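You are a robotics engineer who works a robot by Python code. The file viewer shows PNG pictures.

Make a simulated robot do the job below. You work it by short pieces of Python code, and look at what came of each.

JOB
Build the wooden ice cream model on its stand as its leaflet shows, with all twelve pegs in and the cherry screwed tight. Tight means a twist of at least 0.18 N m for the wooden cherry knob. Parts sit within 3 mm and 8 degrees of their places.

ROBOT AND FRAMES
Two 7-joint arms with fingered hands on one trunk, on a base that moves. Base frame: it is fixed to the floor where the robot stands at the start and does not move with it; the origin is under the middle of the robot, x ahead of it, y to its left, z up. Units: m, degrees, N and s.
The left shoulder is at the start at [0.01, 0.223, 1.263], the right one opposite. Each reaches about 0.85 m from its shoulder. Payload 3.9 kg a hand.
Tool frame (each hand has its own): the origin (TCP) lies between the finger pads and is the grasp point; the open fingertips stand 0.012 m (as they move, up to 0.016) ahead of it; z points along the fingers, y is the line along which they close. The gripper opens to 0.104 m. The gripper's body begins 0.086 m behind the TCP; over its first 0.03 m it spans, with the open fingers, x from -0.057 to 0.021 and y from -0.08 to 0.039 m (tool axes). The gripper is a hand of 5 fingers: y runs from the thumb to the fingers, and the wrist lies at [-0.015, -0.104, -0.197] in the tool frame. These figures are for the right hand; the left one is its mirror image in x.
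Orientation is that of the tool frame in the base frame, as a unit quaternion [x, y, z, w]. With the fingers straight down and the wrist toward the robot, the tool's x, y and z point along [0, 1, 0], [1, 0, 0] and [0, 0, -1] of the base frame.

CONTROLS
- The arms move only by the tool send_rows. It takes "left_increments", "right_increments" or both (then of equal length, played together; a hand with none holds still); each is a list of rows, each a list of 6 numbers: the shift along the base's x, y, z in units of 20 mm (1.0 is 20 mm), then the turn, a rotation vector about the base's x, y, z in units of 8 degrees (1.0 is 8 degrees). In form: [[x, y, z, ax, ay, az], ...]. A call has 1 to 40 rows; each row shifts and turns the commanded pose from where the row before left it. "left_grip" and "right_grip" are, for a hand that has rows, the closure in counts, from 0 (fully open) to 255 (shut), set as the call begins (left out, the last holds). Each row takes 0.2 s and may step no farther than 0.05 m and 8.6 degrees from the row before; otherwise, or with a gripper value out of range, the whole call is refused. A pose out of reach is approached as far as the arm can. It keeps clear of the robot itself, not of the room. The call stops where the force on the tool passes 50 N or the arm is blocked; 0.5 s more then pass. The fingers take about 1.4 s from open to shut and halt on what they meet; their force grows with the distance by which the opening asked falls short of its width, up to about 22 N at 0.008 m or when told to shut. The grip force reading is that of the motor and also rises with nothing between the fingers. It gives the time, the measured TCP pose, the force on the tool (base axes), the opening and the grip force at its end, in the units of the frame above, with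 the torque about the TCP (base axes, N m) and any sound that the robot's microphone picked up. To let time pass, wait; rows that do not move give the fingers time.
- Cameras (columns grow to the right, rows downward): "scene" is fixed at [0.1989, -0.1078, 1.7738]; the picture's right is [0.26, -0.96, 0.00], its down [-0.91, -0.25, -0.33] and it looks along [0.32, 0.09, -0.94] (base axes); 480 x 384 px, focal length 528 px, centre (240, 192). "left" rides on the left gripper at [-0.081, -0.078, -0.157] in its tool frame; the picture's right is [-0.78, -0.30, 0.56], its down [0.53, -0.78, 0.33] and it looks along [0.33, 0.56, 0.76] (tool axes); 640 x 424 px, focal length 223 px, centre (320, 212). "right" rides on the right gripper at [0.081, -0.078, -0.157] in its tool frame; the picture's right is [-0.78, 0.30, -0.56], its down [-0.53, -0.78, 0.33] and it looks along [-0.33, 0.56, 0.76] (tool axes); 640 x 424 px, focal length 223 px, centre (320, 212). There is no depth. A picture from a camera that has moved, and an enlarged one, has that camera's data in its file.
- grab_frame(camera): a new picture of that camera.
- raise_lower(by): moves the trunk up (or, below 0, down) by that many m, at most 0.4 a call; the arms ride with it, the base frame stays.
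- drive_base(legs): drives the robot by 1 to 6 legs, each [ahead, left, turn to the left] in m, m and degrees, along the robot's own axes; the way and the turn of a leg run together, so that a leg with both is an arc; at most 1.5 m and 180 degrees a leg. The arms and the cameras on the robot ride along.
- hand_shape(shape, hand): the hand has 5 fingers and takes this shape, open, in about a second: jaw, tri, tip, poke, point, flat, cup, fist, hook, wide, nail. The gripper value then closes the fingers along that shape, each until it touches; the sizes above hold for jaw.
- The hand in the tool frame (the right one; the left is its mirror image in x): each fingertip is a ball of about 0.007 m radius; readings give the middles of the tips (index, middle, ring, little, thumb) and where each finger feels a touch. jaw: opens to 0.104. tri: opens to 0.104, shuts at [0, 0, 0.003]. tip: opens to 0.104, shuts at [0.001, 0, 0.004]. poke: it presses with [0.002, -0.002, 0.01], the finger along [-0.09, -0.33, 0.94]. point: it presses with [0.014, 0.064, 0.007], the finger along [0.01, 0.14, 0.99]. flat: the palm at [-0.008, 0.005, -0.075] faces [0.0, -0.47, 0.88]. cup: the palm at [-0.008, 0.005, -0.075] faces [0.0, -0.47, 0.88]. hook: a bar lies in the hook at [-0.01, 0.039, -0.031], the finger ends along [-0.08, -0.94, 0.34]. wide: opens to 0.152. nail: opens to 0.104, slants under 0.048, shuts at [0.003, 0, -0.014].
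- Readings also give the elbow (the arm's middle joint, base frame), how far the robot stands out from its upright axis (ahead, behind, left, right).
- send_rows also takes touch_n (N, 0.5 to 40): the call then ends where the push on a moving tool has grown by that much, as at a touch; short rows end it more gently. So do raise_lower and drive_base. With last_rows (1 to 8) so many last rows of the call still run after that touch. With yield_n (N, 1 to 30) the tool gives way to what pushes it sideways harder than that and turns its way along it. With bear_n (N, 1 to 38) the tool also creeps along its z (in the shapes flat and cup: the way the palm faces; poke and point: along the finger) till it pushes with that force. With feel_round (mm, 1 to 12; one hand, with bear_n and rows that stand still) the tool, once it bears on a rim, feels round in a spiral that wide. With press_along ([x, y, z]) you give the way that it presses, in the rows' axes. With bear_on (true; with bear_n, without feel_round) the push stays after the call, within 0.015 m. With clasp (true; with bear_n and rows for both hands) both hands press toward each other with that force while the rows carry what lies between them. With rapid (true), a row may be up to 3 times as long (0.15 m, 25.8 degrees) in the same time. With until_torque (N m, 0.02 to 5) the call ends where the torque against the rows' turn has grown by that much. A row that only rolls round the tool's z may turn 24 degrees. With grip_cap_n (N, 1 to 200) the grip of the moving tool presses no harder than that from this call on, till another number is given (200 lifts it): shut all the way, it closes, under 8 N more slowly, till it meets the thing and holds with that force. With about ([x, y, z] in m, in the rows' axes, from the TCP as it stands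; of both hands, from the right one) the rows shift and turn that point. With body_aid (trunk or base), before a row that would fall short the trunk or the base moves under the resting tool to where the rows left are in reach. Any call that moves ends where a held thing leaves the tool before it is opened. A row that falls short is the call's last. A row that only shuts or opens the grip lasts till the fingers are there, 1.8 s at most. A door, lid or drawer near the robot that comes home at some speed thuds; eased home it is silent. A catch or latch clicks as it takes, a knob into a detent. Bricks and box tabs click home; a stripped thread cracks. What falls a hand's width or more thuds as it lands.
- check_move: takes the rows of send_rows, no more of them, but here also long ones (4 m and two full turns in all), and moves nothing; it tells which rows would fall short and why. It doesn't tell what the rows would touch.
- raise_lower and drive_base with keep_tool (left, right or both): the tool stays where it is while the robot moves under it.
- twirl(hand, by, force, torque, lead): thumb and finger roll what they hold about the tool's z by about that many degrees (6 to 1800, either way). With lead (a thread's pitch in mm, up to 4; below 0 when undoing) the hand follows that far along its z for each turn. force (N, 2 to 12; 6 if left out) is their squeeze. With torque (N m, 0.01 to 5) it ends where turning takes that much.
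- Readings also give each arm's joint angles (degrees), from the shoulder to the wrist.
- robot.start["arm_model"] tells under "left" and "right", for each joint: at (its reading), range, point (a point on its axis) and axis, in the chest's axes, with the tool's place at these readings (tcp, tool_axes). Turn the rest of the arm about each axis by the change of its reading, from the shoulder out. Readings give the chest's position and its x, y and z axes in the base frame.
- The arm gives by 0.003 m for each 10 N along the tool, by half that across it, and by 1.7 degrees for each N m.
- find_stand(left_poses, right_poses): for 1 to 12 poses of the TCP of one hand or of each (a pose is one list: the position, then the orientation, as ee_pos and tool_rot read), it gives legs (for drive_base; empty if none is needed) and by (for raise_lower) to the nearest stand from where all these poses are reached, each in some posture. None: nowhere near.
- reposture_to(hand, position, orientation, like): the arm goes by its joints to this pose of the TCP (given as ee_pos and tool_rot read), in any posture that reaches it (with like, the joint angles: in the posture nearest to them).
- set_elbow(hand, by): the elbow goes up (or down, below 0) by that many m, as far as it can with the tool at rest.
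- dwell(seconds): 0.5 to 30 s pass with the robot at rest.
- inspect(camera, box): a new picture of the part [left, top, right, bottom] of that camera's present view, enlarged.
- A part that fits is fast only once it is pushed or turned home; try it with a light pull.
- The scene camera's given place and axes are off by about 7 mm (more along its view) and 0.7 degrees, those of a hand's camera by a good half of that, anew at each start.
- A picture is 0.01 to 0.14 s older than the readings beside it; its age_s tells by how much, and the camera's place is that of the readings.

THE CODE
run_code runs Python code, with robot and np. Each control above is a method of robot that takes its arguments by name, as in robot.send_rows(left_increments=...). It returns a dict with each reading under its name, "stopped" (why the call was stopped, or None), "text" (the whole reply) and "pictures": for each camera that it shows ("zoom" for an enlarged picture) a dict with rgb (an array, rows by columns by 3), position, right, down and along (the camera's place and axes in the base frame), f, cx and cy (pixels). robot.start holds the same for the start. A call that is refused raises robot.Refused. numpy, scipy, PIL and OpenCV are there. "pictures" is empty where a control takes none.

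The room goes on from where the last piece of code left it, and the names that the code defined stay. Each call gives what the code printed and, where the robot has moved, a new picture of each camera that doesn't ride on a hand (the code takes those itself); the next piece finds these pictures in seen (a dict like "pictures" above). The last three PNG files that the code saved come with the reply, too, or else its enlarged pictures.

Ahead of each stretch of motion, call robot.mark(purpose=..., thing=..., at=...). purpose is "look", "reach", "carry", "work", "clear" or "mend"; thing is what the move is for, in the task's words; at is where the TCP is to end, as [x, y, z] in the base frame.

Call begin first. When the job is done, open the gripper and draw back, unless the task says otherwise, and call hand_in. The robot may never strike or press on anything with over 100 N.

Request:
begin()

```text
The code runs in /workdir/runs/start0.
t: 0.0
left_ee_pos: [0.4988, 0.0848, 1.0759]
left_tool_rot: [0.707, 0.707, 0.0, -0.001]
left_ft_force: [-0.4, 0.6, -0.4]
left_ft_torque: [-0.04, -0.01, -0.05]
left_finger_gap: 0.1037
left_grasp_force: 0.2
left_shape: jaw
left_fingertips: [[-0.006, 0.0576, 0.0037], [0.0112, 0.0589, 0.0033], [0.0279, 0.0606, 0.0002], [0.0431, 0.0567, -0.0189], [0.0, -0.0586, 0.002]]
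left_joint angles: [72.3, 29.8, -66.0, 107.9, 44.1, -95.1, 65.6]
left_elbow: [0.2909, 0.3681, 1.1822]
right_ee_pos: [0.3497, -0.2616, 0.9926]
right_tool_rot: [0.707, 0.707, -0.001, -0.001]
right_ft_force: [-0.6, 0.4, 0.4]
right_ft_torque: [0.0, 0.01, -0.05]
right_finger_gap: 0.1037
right_grasp_force: 0.1
right_shape: jaw
right_fingertips: [[0.006, 0.0576, 0.0027], [-0.011, 0.0586, 0.0034], [-0.0278, 0.059, 0.0003], [-0.0432, 0.0574, -0.019], [0.0003, -0.059, 0.0023]]
right_joint angles: [6.4, 9.8, 9.1, 140.7, 13.9, -110.6, 2.0]
right_elbow: [0.0669, -0.2817, 0.9458]
trunk travel left (down, up): [-0.377, 0.014]
robot x, y, heading: [0.0034, -0.0031, 0.1]
stands out: [0.576, 0.313, 0.442, 0.34]
chest position: [-0.0273, 0.0004, 1.2625]
chest axes: [[1.0, 0.0, -0.0021], [0.0, 1.0, 0.0001], [0.0021, -0.0001, 1.0]]
at 0 s; pictures: scene
```

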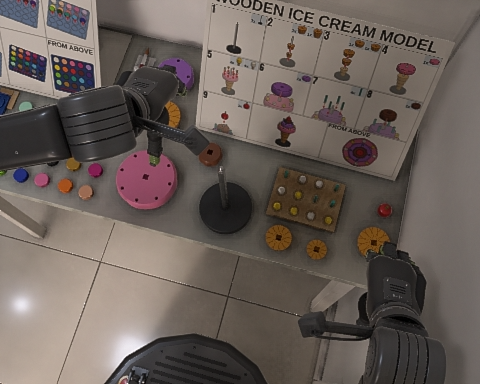

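```python
print(robot.start.keys())
print(robot.start['arm_model'])
from PIL import Image
def save(p,name):
    Image.fromarray(p['rgb']).save(name)
r=robot.inspect(camera='scene',box=[195,0,460,185])
print(r['text'])
z=r['pictures']['zoom']; print(z['rgb'].shape,{k:v for k,v in z.items() if k!='rgb'})
save(z,'a.png')
r=robot.inspect(camera='scene',box=[100,40,260,240]); save(r['pictures']['zoom'],'b.png')
r=robot.inspect(camera='scene',box=[250,150,410,280]); save(r['pictures']['zoom'],'c.png')
```

```text
dict_keys(['stopped', 'text', 't', 'left_ee_pos', 'left_tool_rot', 'left_ft_force', 'left_ft_torque', 'left_finger_gap', 'left_grasp_force', 'left_shape', 'left_fingertips', 'left_joint angles', 'left_elbow', 'right_ee_pos', 'right_tool_rot', 'right_ft_force', 'right_ft_torque', 'right_finger_gap', 'right_grasp_force', 'right_shape', 'right_fingertips', 'right_joint angles', 'right_elbow', 'trunk travel left (down, up)', 'robot x, y, heading', 'stands out', 'chest position', 'chest axes', 'pictures', 'arm_model'])
{'left': {'at': [72.34, 29.82, -65.99, 107.94, 44.09, -95.11, 65.64], 'range': [[-66.0, 170.0], [-23.0, 147.0], [-147.0, 147.0], [2.0, 144.0], [-164.0, 164.0], [-115.0, 115.0], [-172.0, 172.0]], 'point': [[0.039, 0.1537, 0.0006], [0.039, 0.2232, 0.0006], [0.1202, 0.2721, -0.0252], [0.321, 0.3703, -0.0804], [0.3667, 0.2871, -0.053], [0.4231, 0.1005, 0.0127], [0.4563, 0.1005, -0.0312]], 'axis': [[0.0, -1.0, 0.0001], [0.3025, 0.0001, 0.9531], [-0.8269, -0.4972, 0.2625], [-0.0835, -0.3531, -0.9318], [-0.2744, 0.9071, -0.3192], [-0.7265, -0.413, -0.5492], [-0.603, 0.0, 0.7977]], 'slides': [False, False, False, False, False, False, False], 'tcp': [0.5279, 0.0855, -0.1844], 'tool_axes': [[-0.0005, 1.0, -0.0004], [1.0, 0.0005, 0.0015], [0.0015, -0.0004, -1.0]]}, 'right':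 {'at': [6.45, 9.8, 9.13, 140.71, 13.95, -110.64, 2.01], 'range': [[-66.0, 170.0], [-23.0, 147.0], [-147.0, 147.0], [2.0, 144.0], [-164.0, 164.0], [-115.0, 115.0], [-172.0, 172.0]], 'point': [[0.039, -0.1534, 0.0006], [0.039, -0.2229, 0.0007], [0.0499, -0.2396, -0.0956], [0.095, -0.2818, -0.3173], [0.1632, -0.2832, -0.2458], [0.2728, -0.2764, -0.0719], [0.306, -0.2764, -0.1158]], 'axis': [[0.0, -1.0, 0.0001], [-0.9936, 0.0, -0.1131], [0.1114, -0.1703, -0.9791], [-0.1766, -0.9729, 0.1491], [0.5331, 0.0328, 0.8454], [0.028, -0.9994, 0.0211], [0.6034, 0.0, -0.7975]], 'slides': [False, False, False, False, False, False, False], 'tcp': [0.3776, -0.2614, -0.269], 'tool_axes': [[0.0, 1.0, 0.0], [1.0, 0.0, 0.0019], [0.0019, 0.0, -1.0]]}}
1.81 times; it has an f, cx and cy of its own
(384, 480, 3) {'position': array([ 0.1989, -0.1078,  1.7738]), 'right': array([ 0.2628, -0.9648,  0.    ]), 'down': array([-0.9114, -0.2483, -0.3283]), 'along': array([ 0.3168,  0.0863, -0.9446]), 'f': 955.5, 'cx': 81.5, 'cy': 347.8, 'age_s': 0.037}
at 0 s; pictures: a.png, b.png, c.png
```

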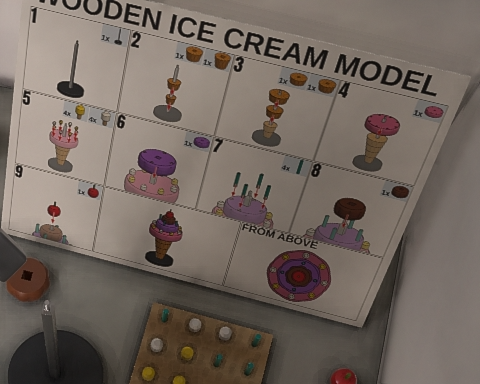

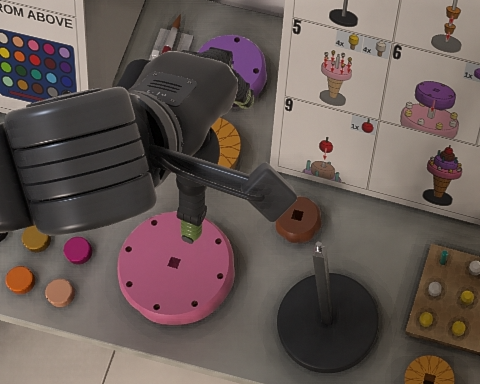

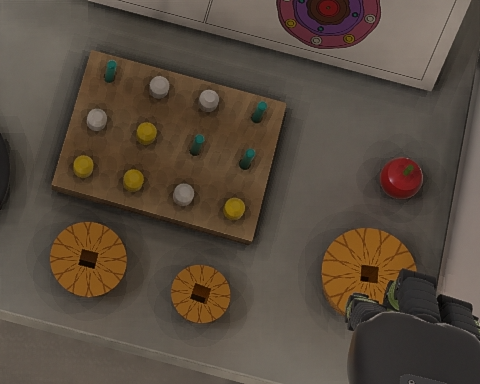

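```python
def zoom(box,name=None,cam='scene'):
    r=robot.inspect(camera=cam,box=box); z=r['pictures']['zoom']
    if name: save(z,name)
    return z
def montage(ims,name,cols=2,scale=1):
    ims=[np.array(Image.fromarray(i).resize((int(i.shape[1]*scale),int(i.shape[0]*scale)),Image.LANCZOS)) for i in ims]
    h=max(i.shape[0] for i in ims); w=max(i.shape[1] for i in ims)
    rows=(len(ims)+cols-1)//cols
    M=np.zeros((rows*h,cols*w,3),np.uint8)
    for k,i in enumerate(ims):
        M[(k//cols)*h:(k//cols)*h+i.shape[0],(k%cols)*w:(k%cols)*w+i.shape[1]]=i
    Image.fromarray(M).save(name)
montage([zoom(b)['rgb'] for b in ([205,0,285,64],[255,10,335,74],[310,22,390,86],[365,38,445,102])],'a.png',scale=1.5)
montage([zoom(b)['rgb'] for b in ([195,45,275,109],[245,55,325,119],[300,68,380,132],[355,80,435,144])],'b.png',scale=1.5)
montage([zoom(b)['rgb'] for b in ([190,85,270,149],[245,95,325,159],[320,115,400,179])],'c.png',scale=1.5)
```

```text
at 0 s; pictures: a.png, b.png, c.png
```

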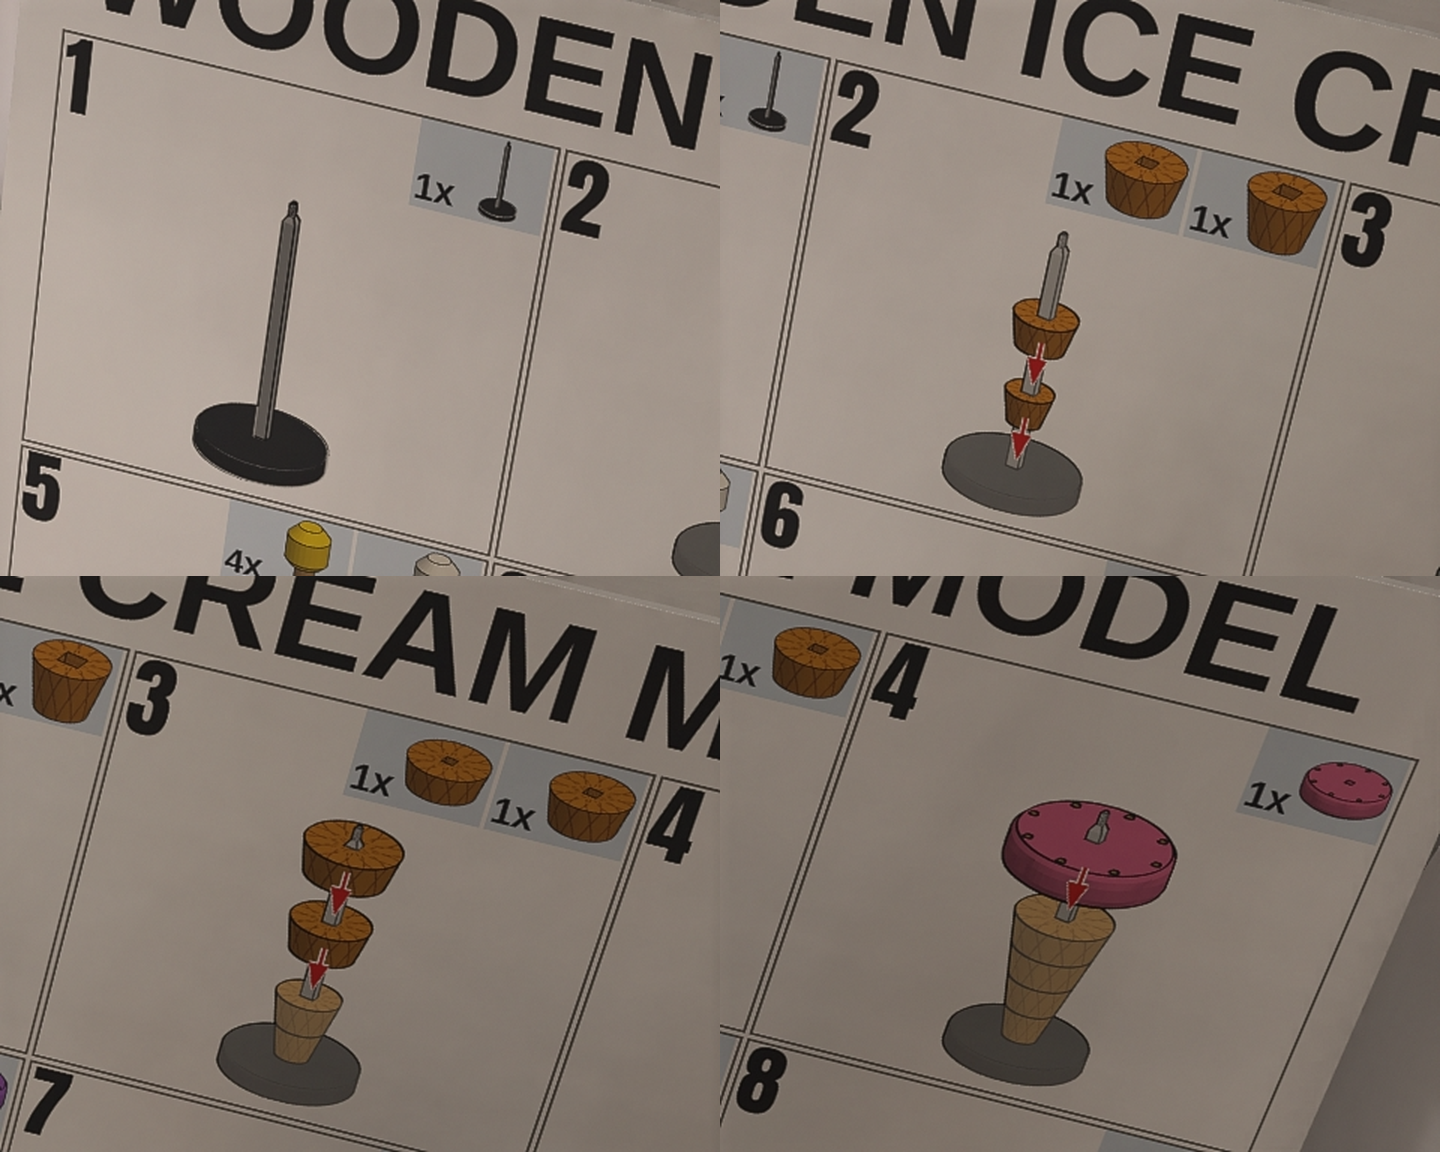

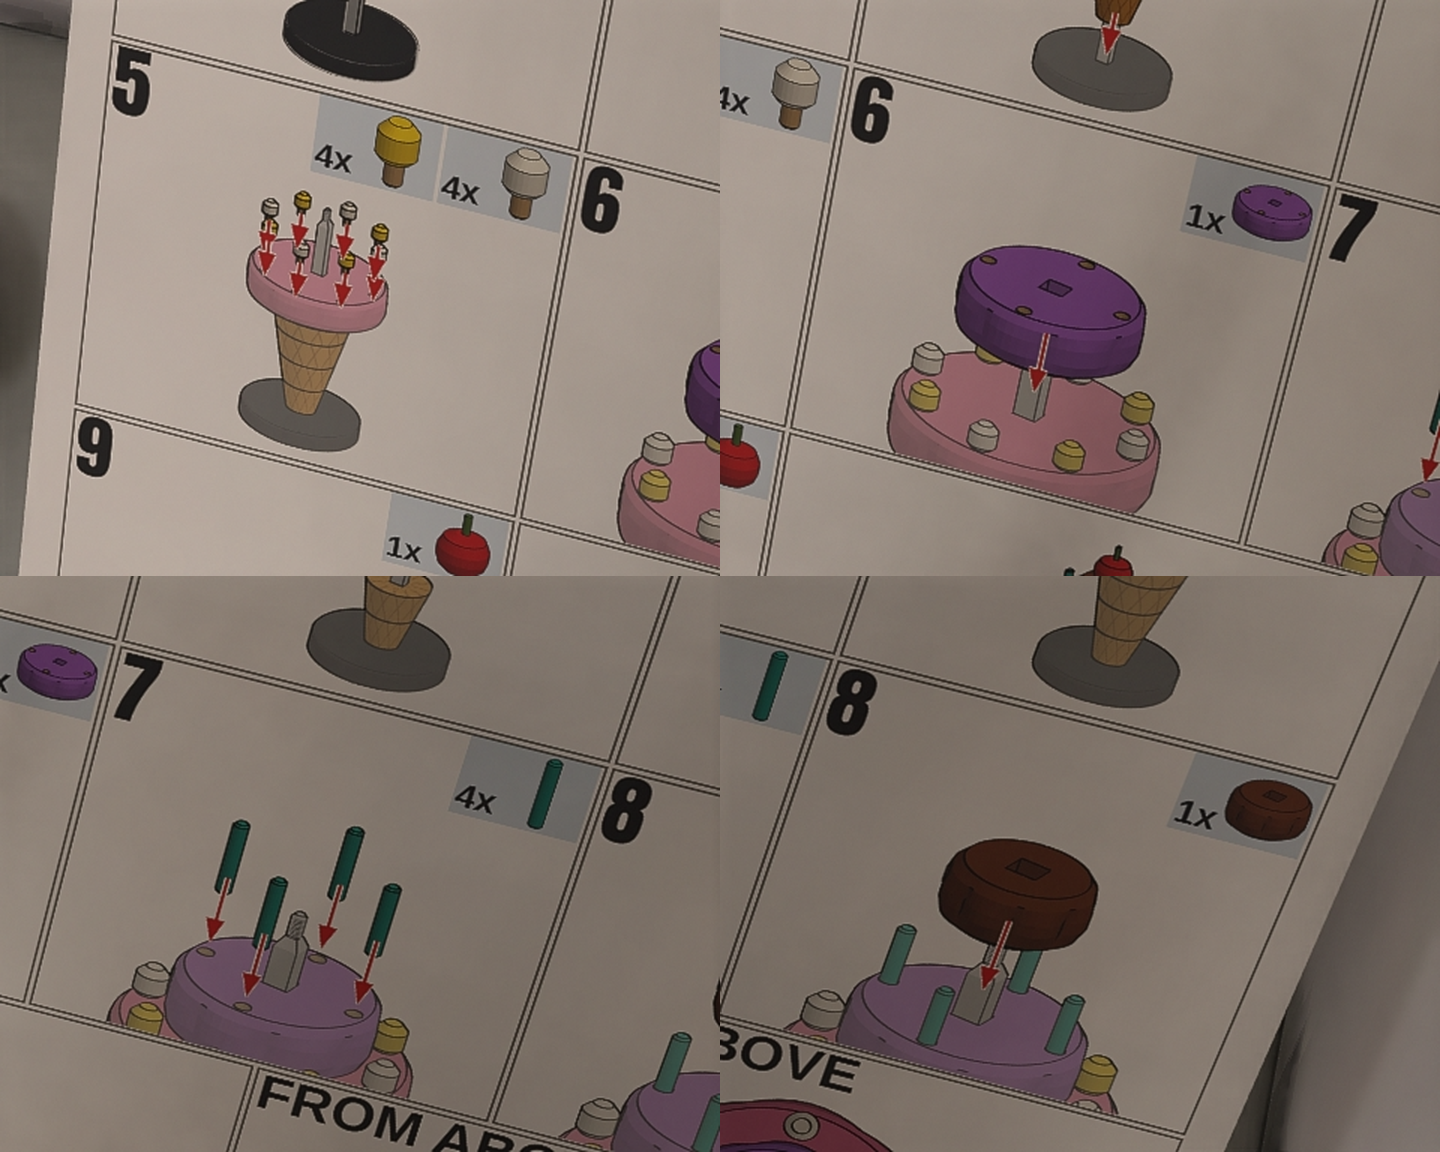

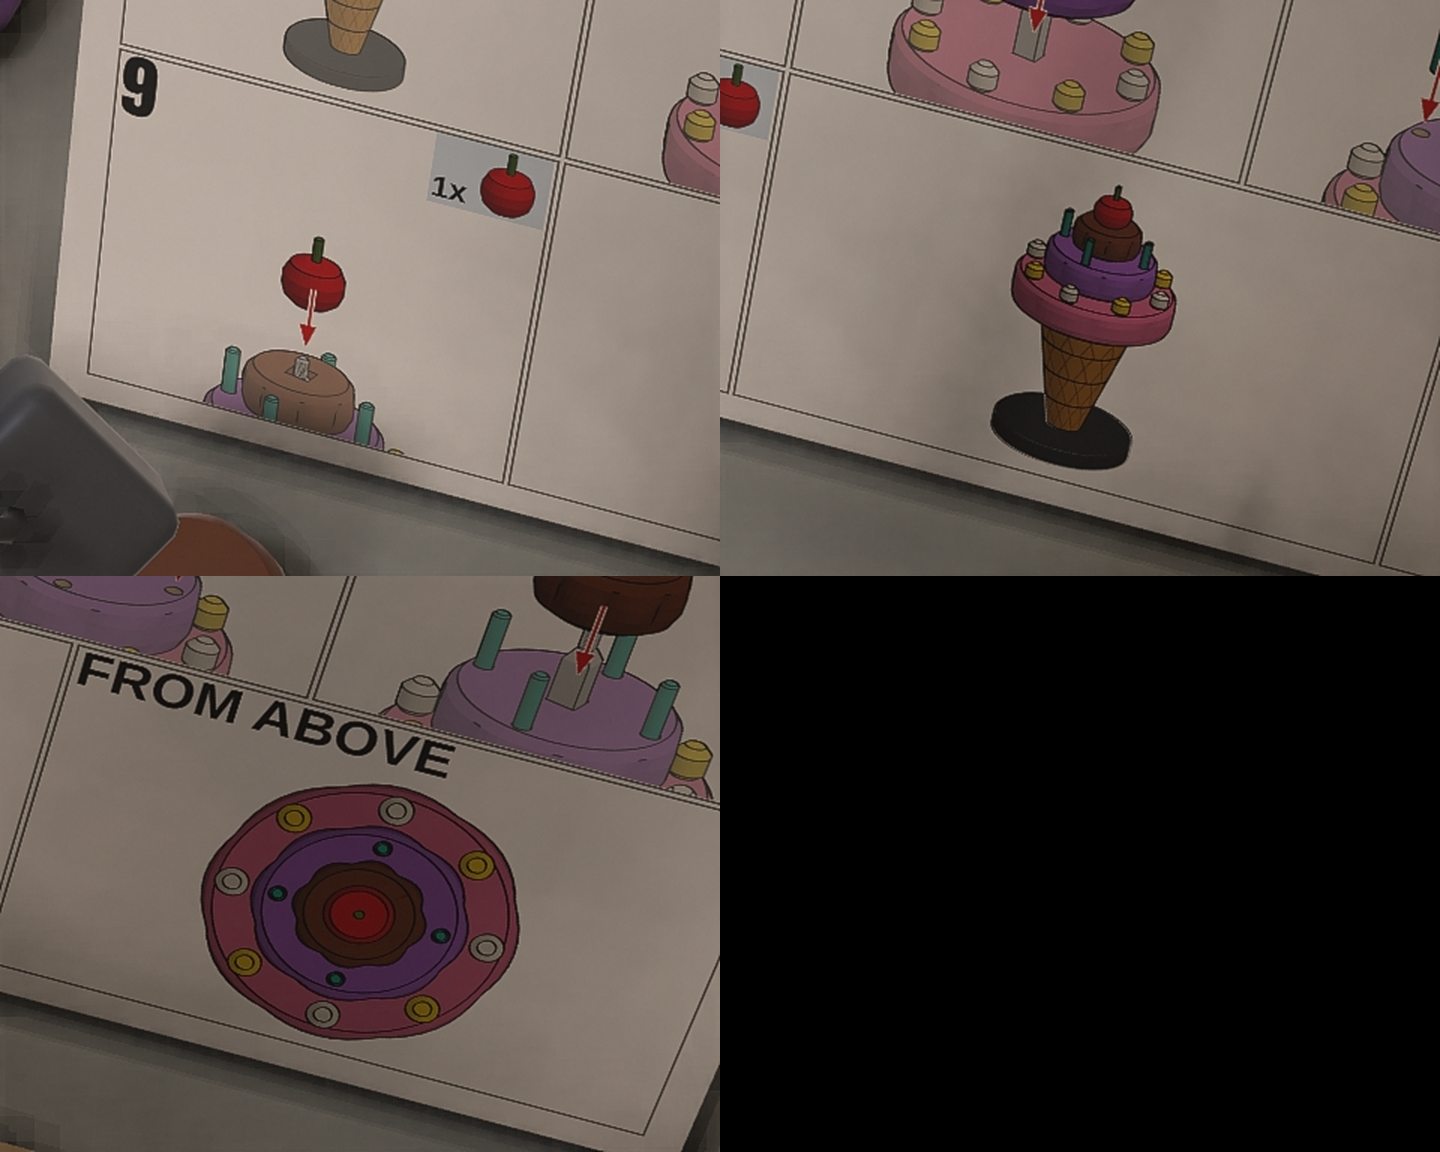

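```python
L0=robot.grab_frame(camera='left')['pictures']['left']
R0=robot.grab_frame(camera='right')['pictures']['right']
S0=robot.grab_frame(camera='scene')['pictures']['scene']
for p in (L0,R0,S0): print({k:v for k,v in p.items() if k!='rgb'})
montage([L0['rgb']],'a.png',1,2);montage([R0['rgb']],'b.png',1,2);montage([S0['rgb']],'c.png',1,2.5)
```

```text
{'position': array([0.4216, 0.0049, 1.2332]), 'right': array([-0.2958, -0.7767, -0.5562]), 'down': array([-0.7785,  0.5334, -0.3309]), 'along': array([ 0.5536,  0.3351, -0.7624]), 'f': 223.2, 'cx': 320.0, 'cy': 212.0, 'age_s': 0.033}
{'position': array([ 0.2722, -0.1802,  1.1487]), 'right': array([ 0.2974, -0.7774,  0.5543]), 'down': array([-0.7771, -0.5344, -0.3323]), 'along': array([ 0.5546, -0.3319, -0.7631]), 'f': 223.2, 'cx': 320.0, 'cy': 212.0, 'age_s': 0.043}
{'position': array([ 0.1989, -0.1078,  1.7738]), 'right': array([ 0.2628, -0.9648,  0.    ]), 'down': array([-0.9114, -0.2483, -0.3283]), 'along': array([ 0.3168,  0.0863, -0.9446]), 'f': 527.5, 'cx': 240.0, 'cy': 192.0, 'age_s': 0.037}
at 0 s; pictures: a.png, b.png, c.png
```

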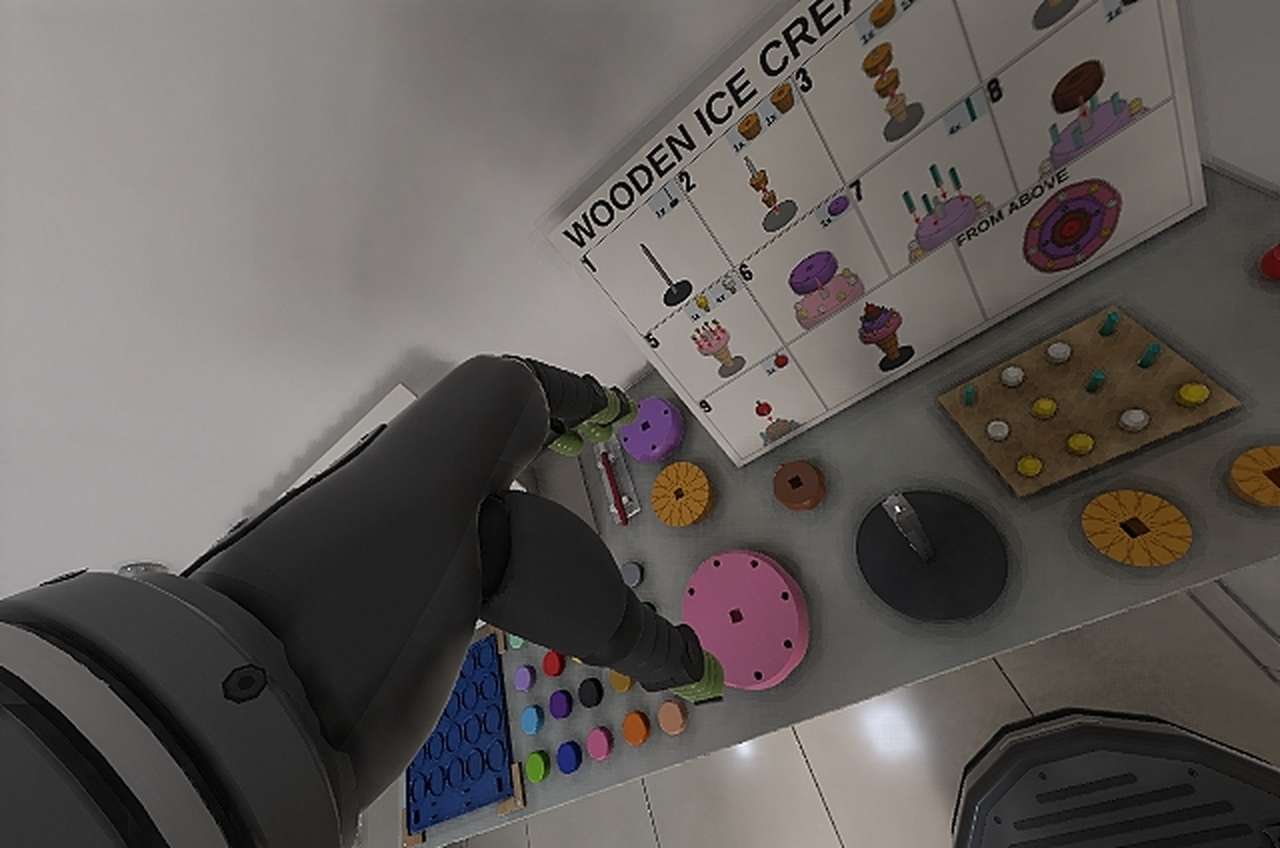

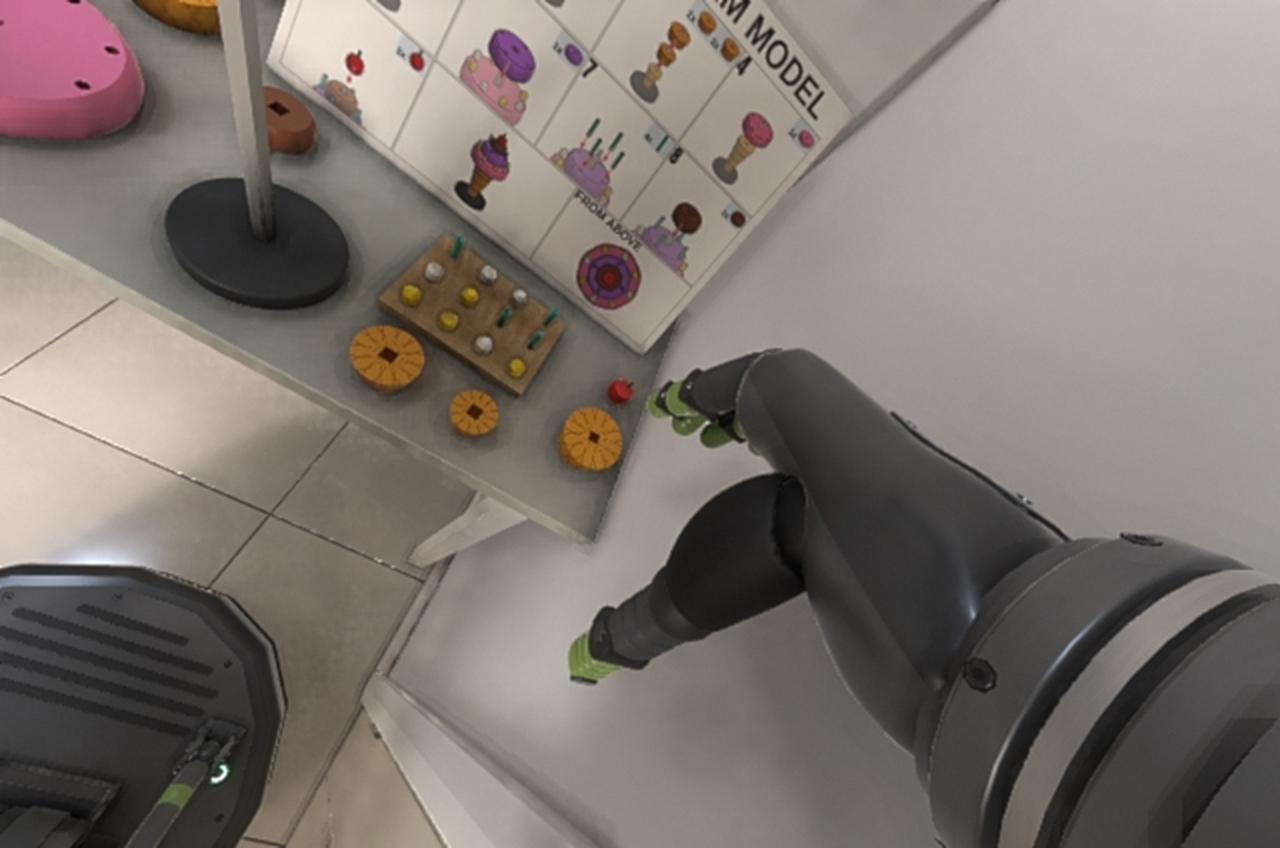

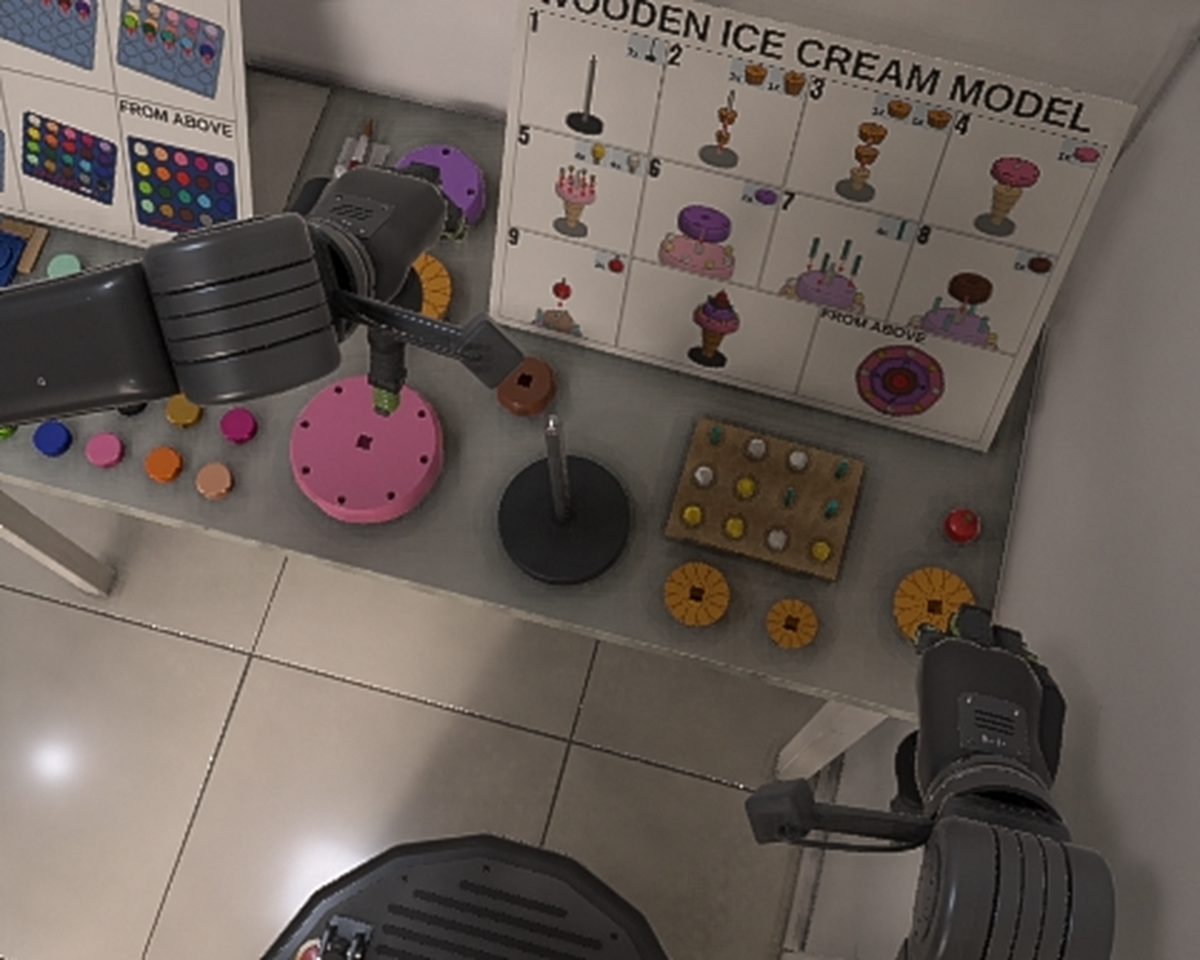

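```python
import cv2, pickle
from scipy.spatial.transform import Rotation as Rot
from scipy.optimize import least_squares
def camR(p): 
    M=np.array([p['right'],p['down'],p['along']],float)
    u,s,vt=np.linalg.svd(M); return u@vt
def proj(p,X):
    X=np.atleast_2d(np.array(X,float)); q=(X-p['position'])@camR(p).T
    return np.c_[p['f']*q[:,0]/q[:,2]+p['cx'],p['f']*q[:,1]/q[:,2]+p['cy']]
def ray(p,uv):
    d=np.array([(uv[0]-p['cx'])/p['f'],(uv[1]-p['cy'])/p['f'],1.0])@camR(p); return d/np.linalg.norm(d)
def onz(p,uv,z):
    d=ray(p,uv); return p['position']+d*(z-p['position'][2])/d[2]
def tri(obs):
    A=np.zeros((3,3));b=np.zeros(3)
    for p,uv in obs:
        d=ray(p,uv);P=np.eye(3)-np.outer(d,d);A+=P;b+=P@p['position']
    X=np.linalg.solve(A,b)
    return X,[np.linalg.norm(np.cross(ray(p,uv),X-p['position'])) for p,uv in obs]
def hires(cam,box,S=6):
    """mosaic of enlargements; returns a virtual camera with S px per px"""
    base=robot.grab_frame(camera=cam)['pictures'][cam]
    H,W=base['rgb'].shape[:2]
    l,t,r_,b=box
    out=np.zeros((int((b-t)*S),int((r_-l)*S),3),np.uint8)
    v=dict(base); v['f']=base['f']*S; v['cx']=(base['cx']-l)*S; v['cy']=(base['cy']-t)*S
    tw,th=int(W/S),int(H/S)
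    for y in range(t,b,th-4):
        for x in range(l,r_,tw-4):
            x0=max(0,min(x-2,W-tw)); y0=max(0,min(y-2,H-th))
            z=robot.inspect(camera=cam,box=[x0,y0,x0+tw,y0+th])['pictures']['zoom']
            s=v['f']/z['f']
            # continuous coords: pixel i centre at i+0.5
            M=np.array([[s,0,v['cx']-s*z['cx']+0.5*s-0.5],[0,s,v['cy']-s*z['cy']+0.5*s-0.5]])
            w=cv2.warpAffine(z['rgb'],M,(out.shape[1],out.shape[0]),flags=cv2.INTER_CUBIC,borderMode=cv2.BORDER_REPLICATE)
            m=np.zeros(z['rgb'].shape[:2],np.uint8); m[2:-2,2:-2]=1
            m=cv2.warpAffine(m,M,(out.shape[1],out.shape[0]),flags=cv2.INTER_NEAREST)>0
            out[m]=w[m]
    v['rgb']=out; v['cam']=cam
    return v
import time
t=time.time()
HS=hires('scene',[105,45,405,275])
print(time.time()-t)
save(HS,'a.png')
HL=hires('left',[290,130,640,360],5); save(HL,'b.png')
HR=hires('right',[0,0,350,280],5); save(HR,'c.png')
print(time.time()-t)
print(robot.inspect(camera='left',box=[400,200,506,270])['pictures']['zoom']['rgb'].shape)
```

```text
20.493900299072266
56.14304447174072
(424, 640, 3)
at 0 s; pictures: a.png, b.png, c.png
```

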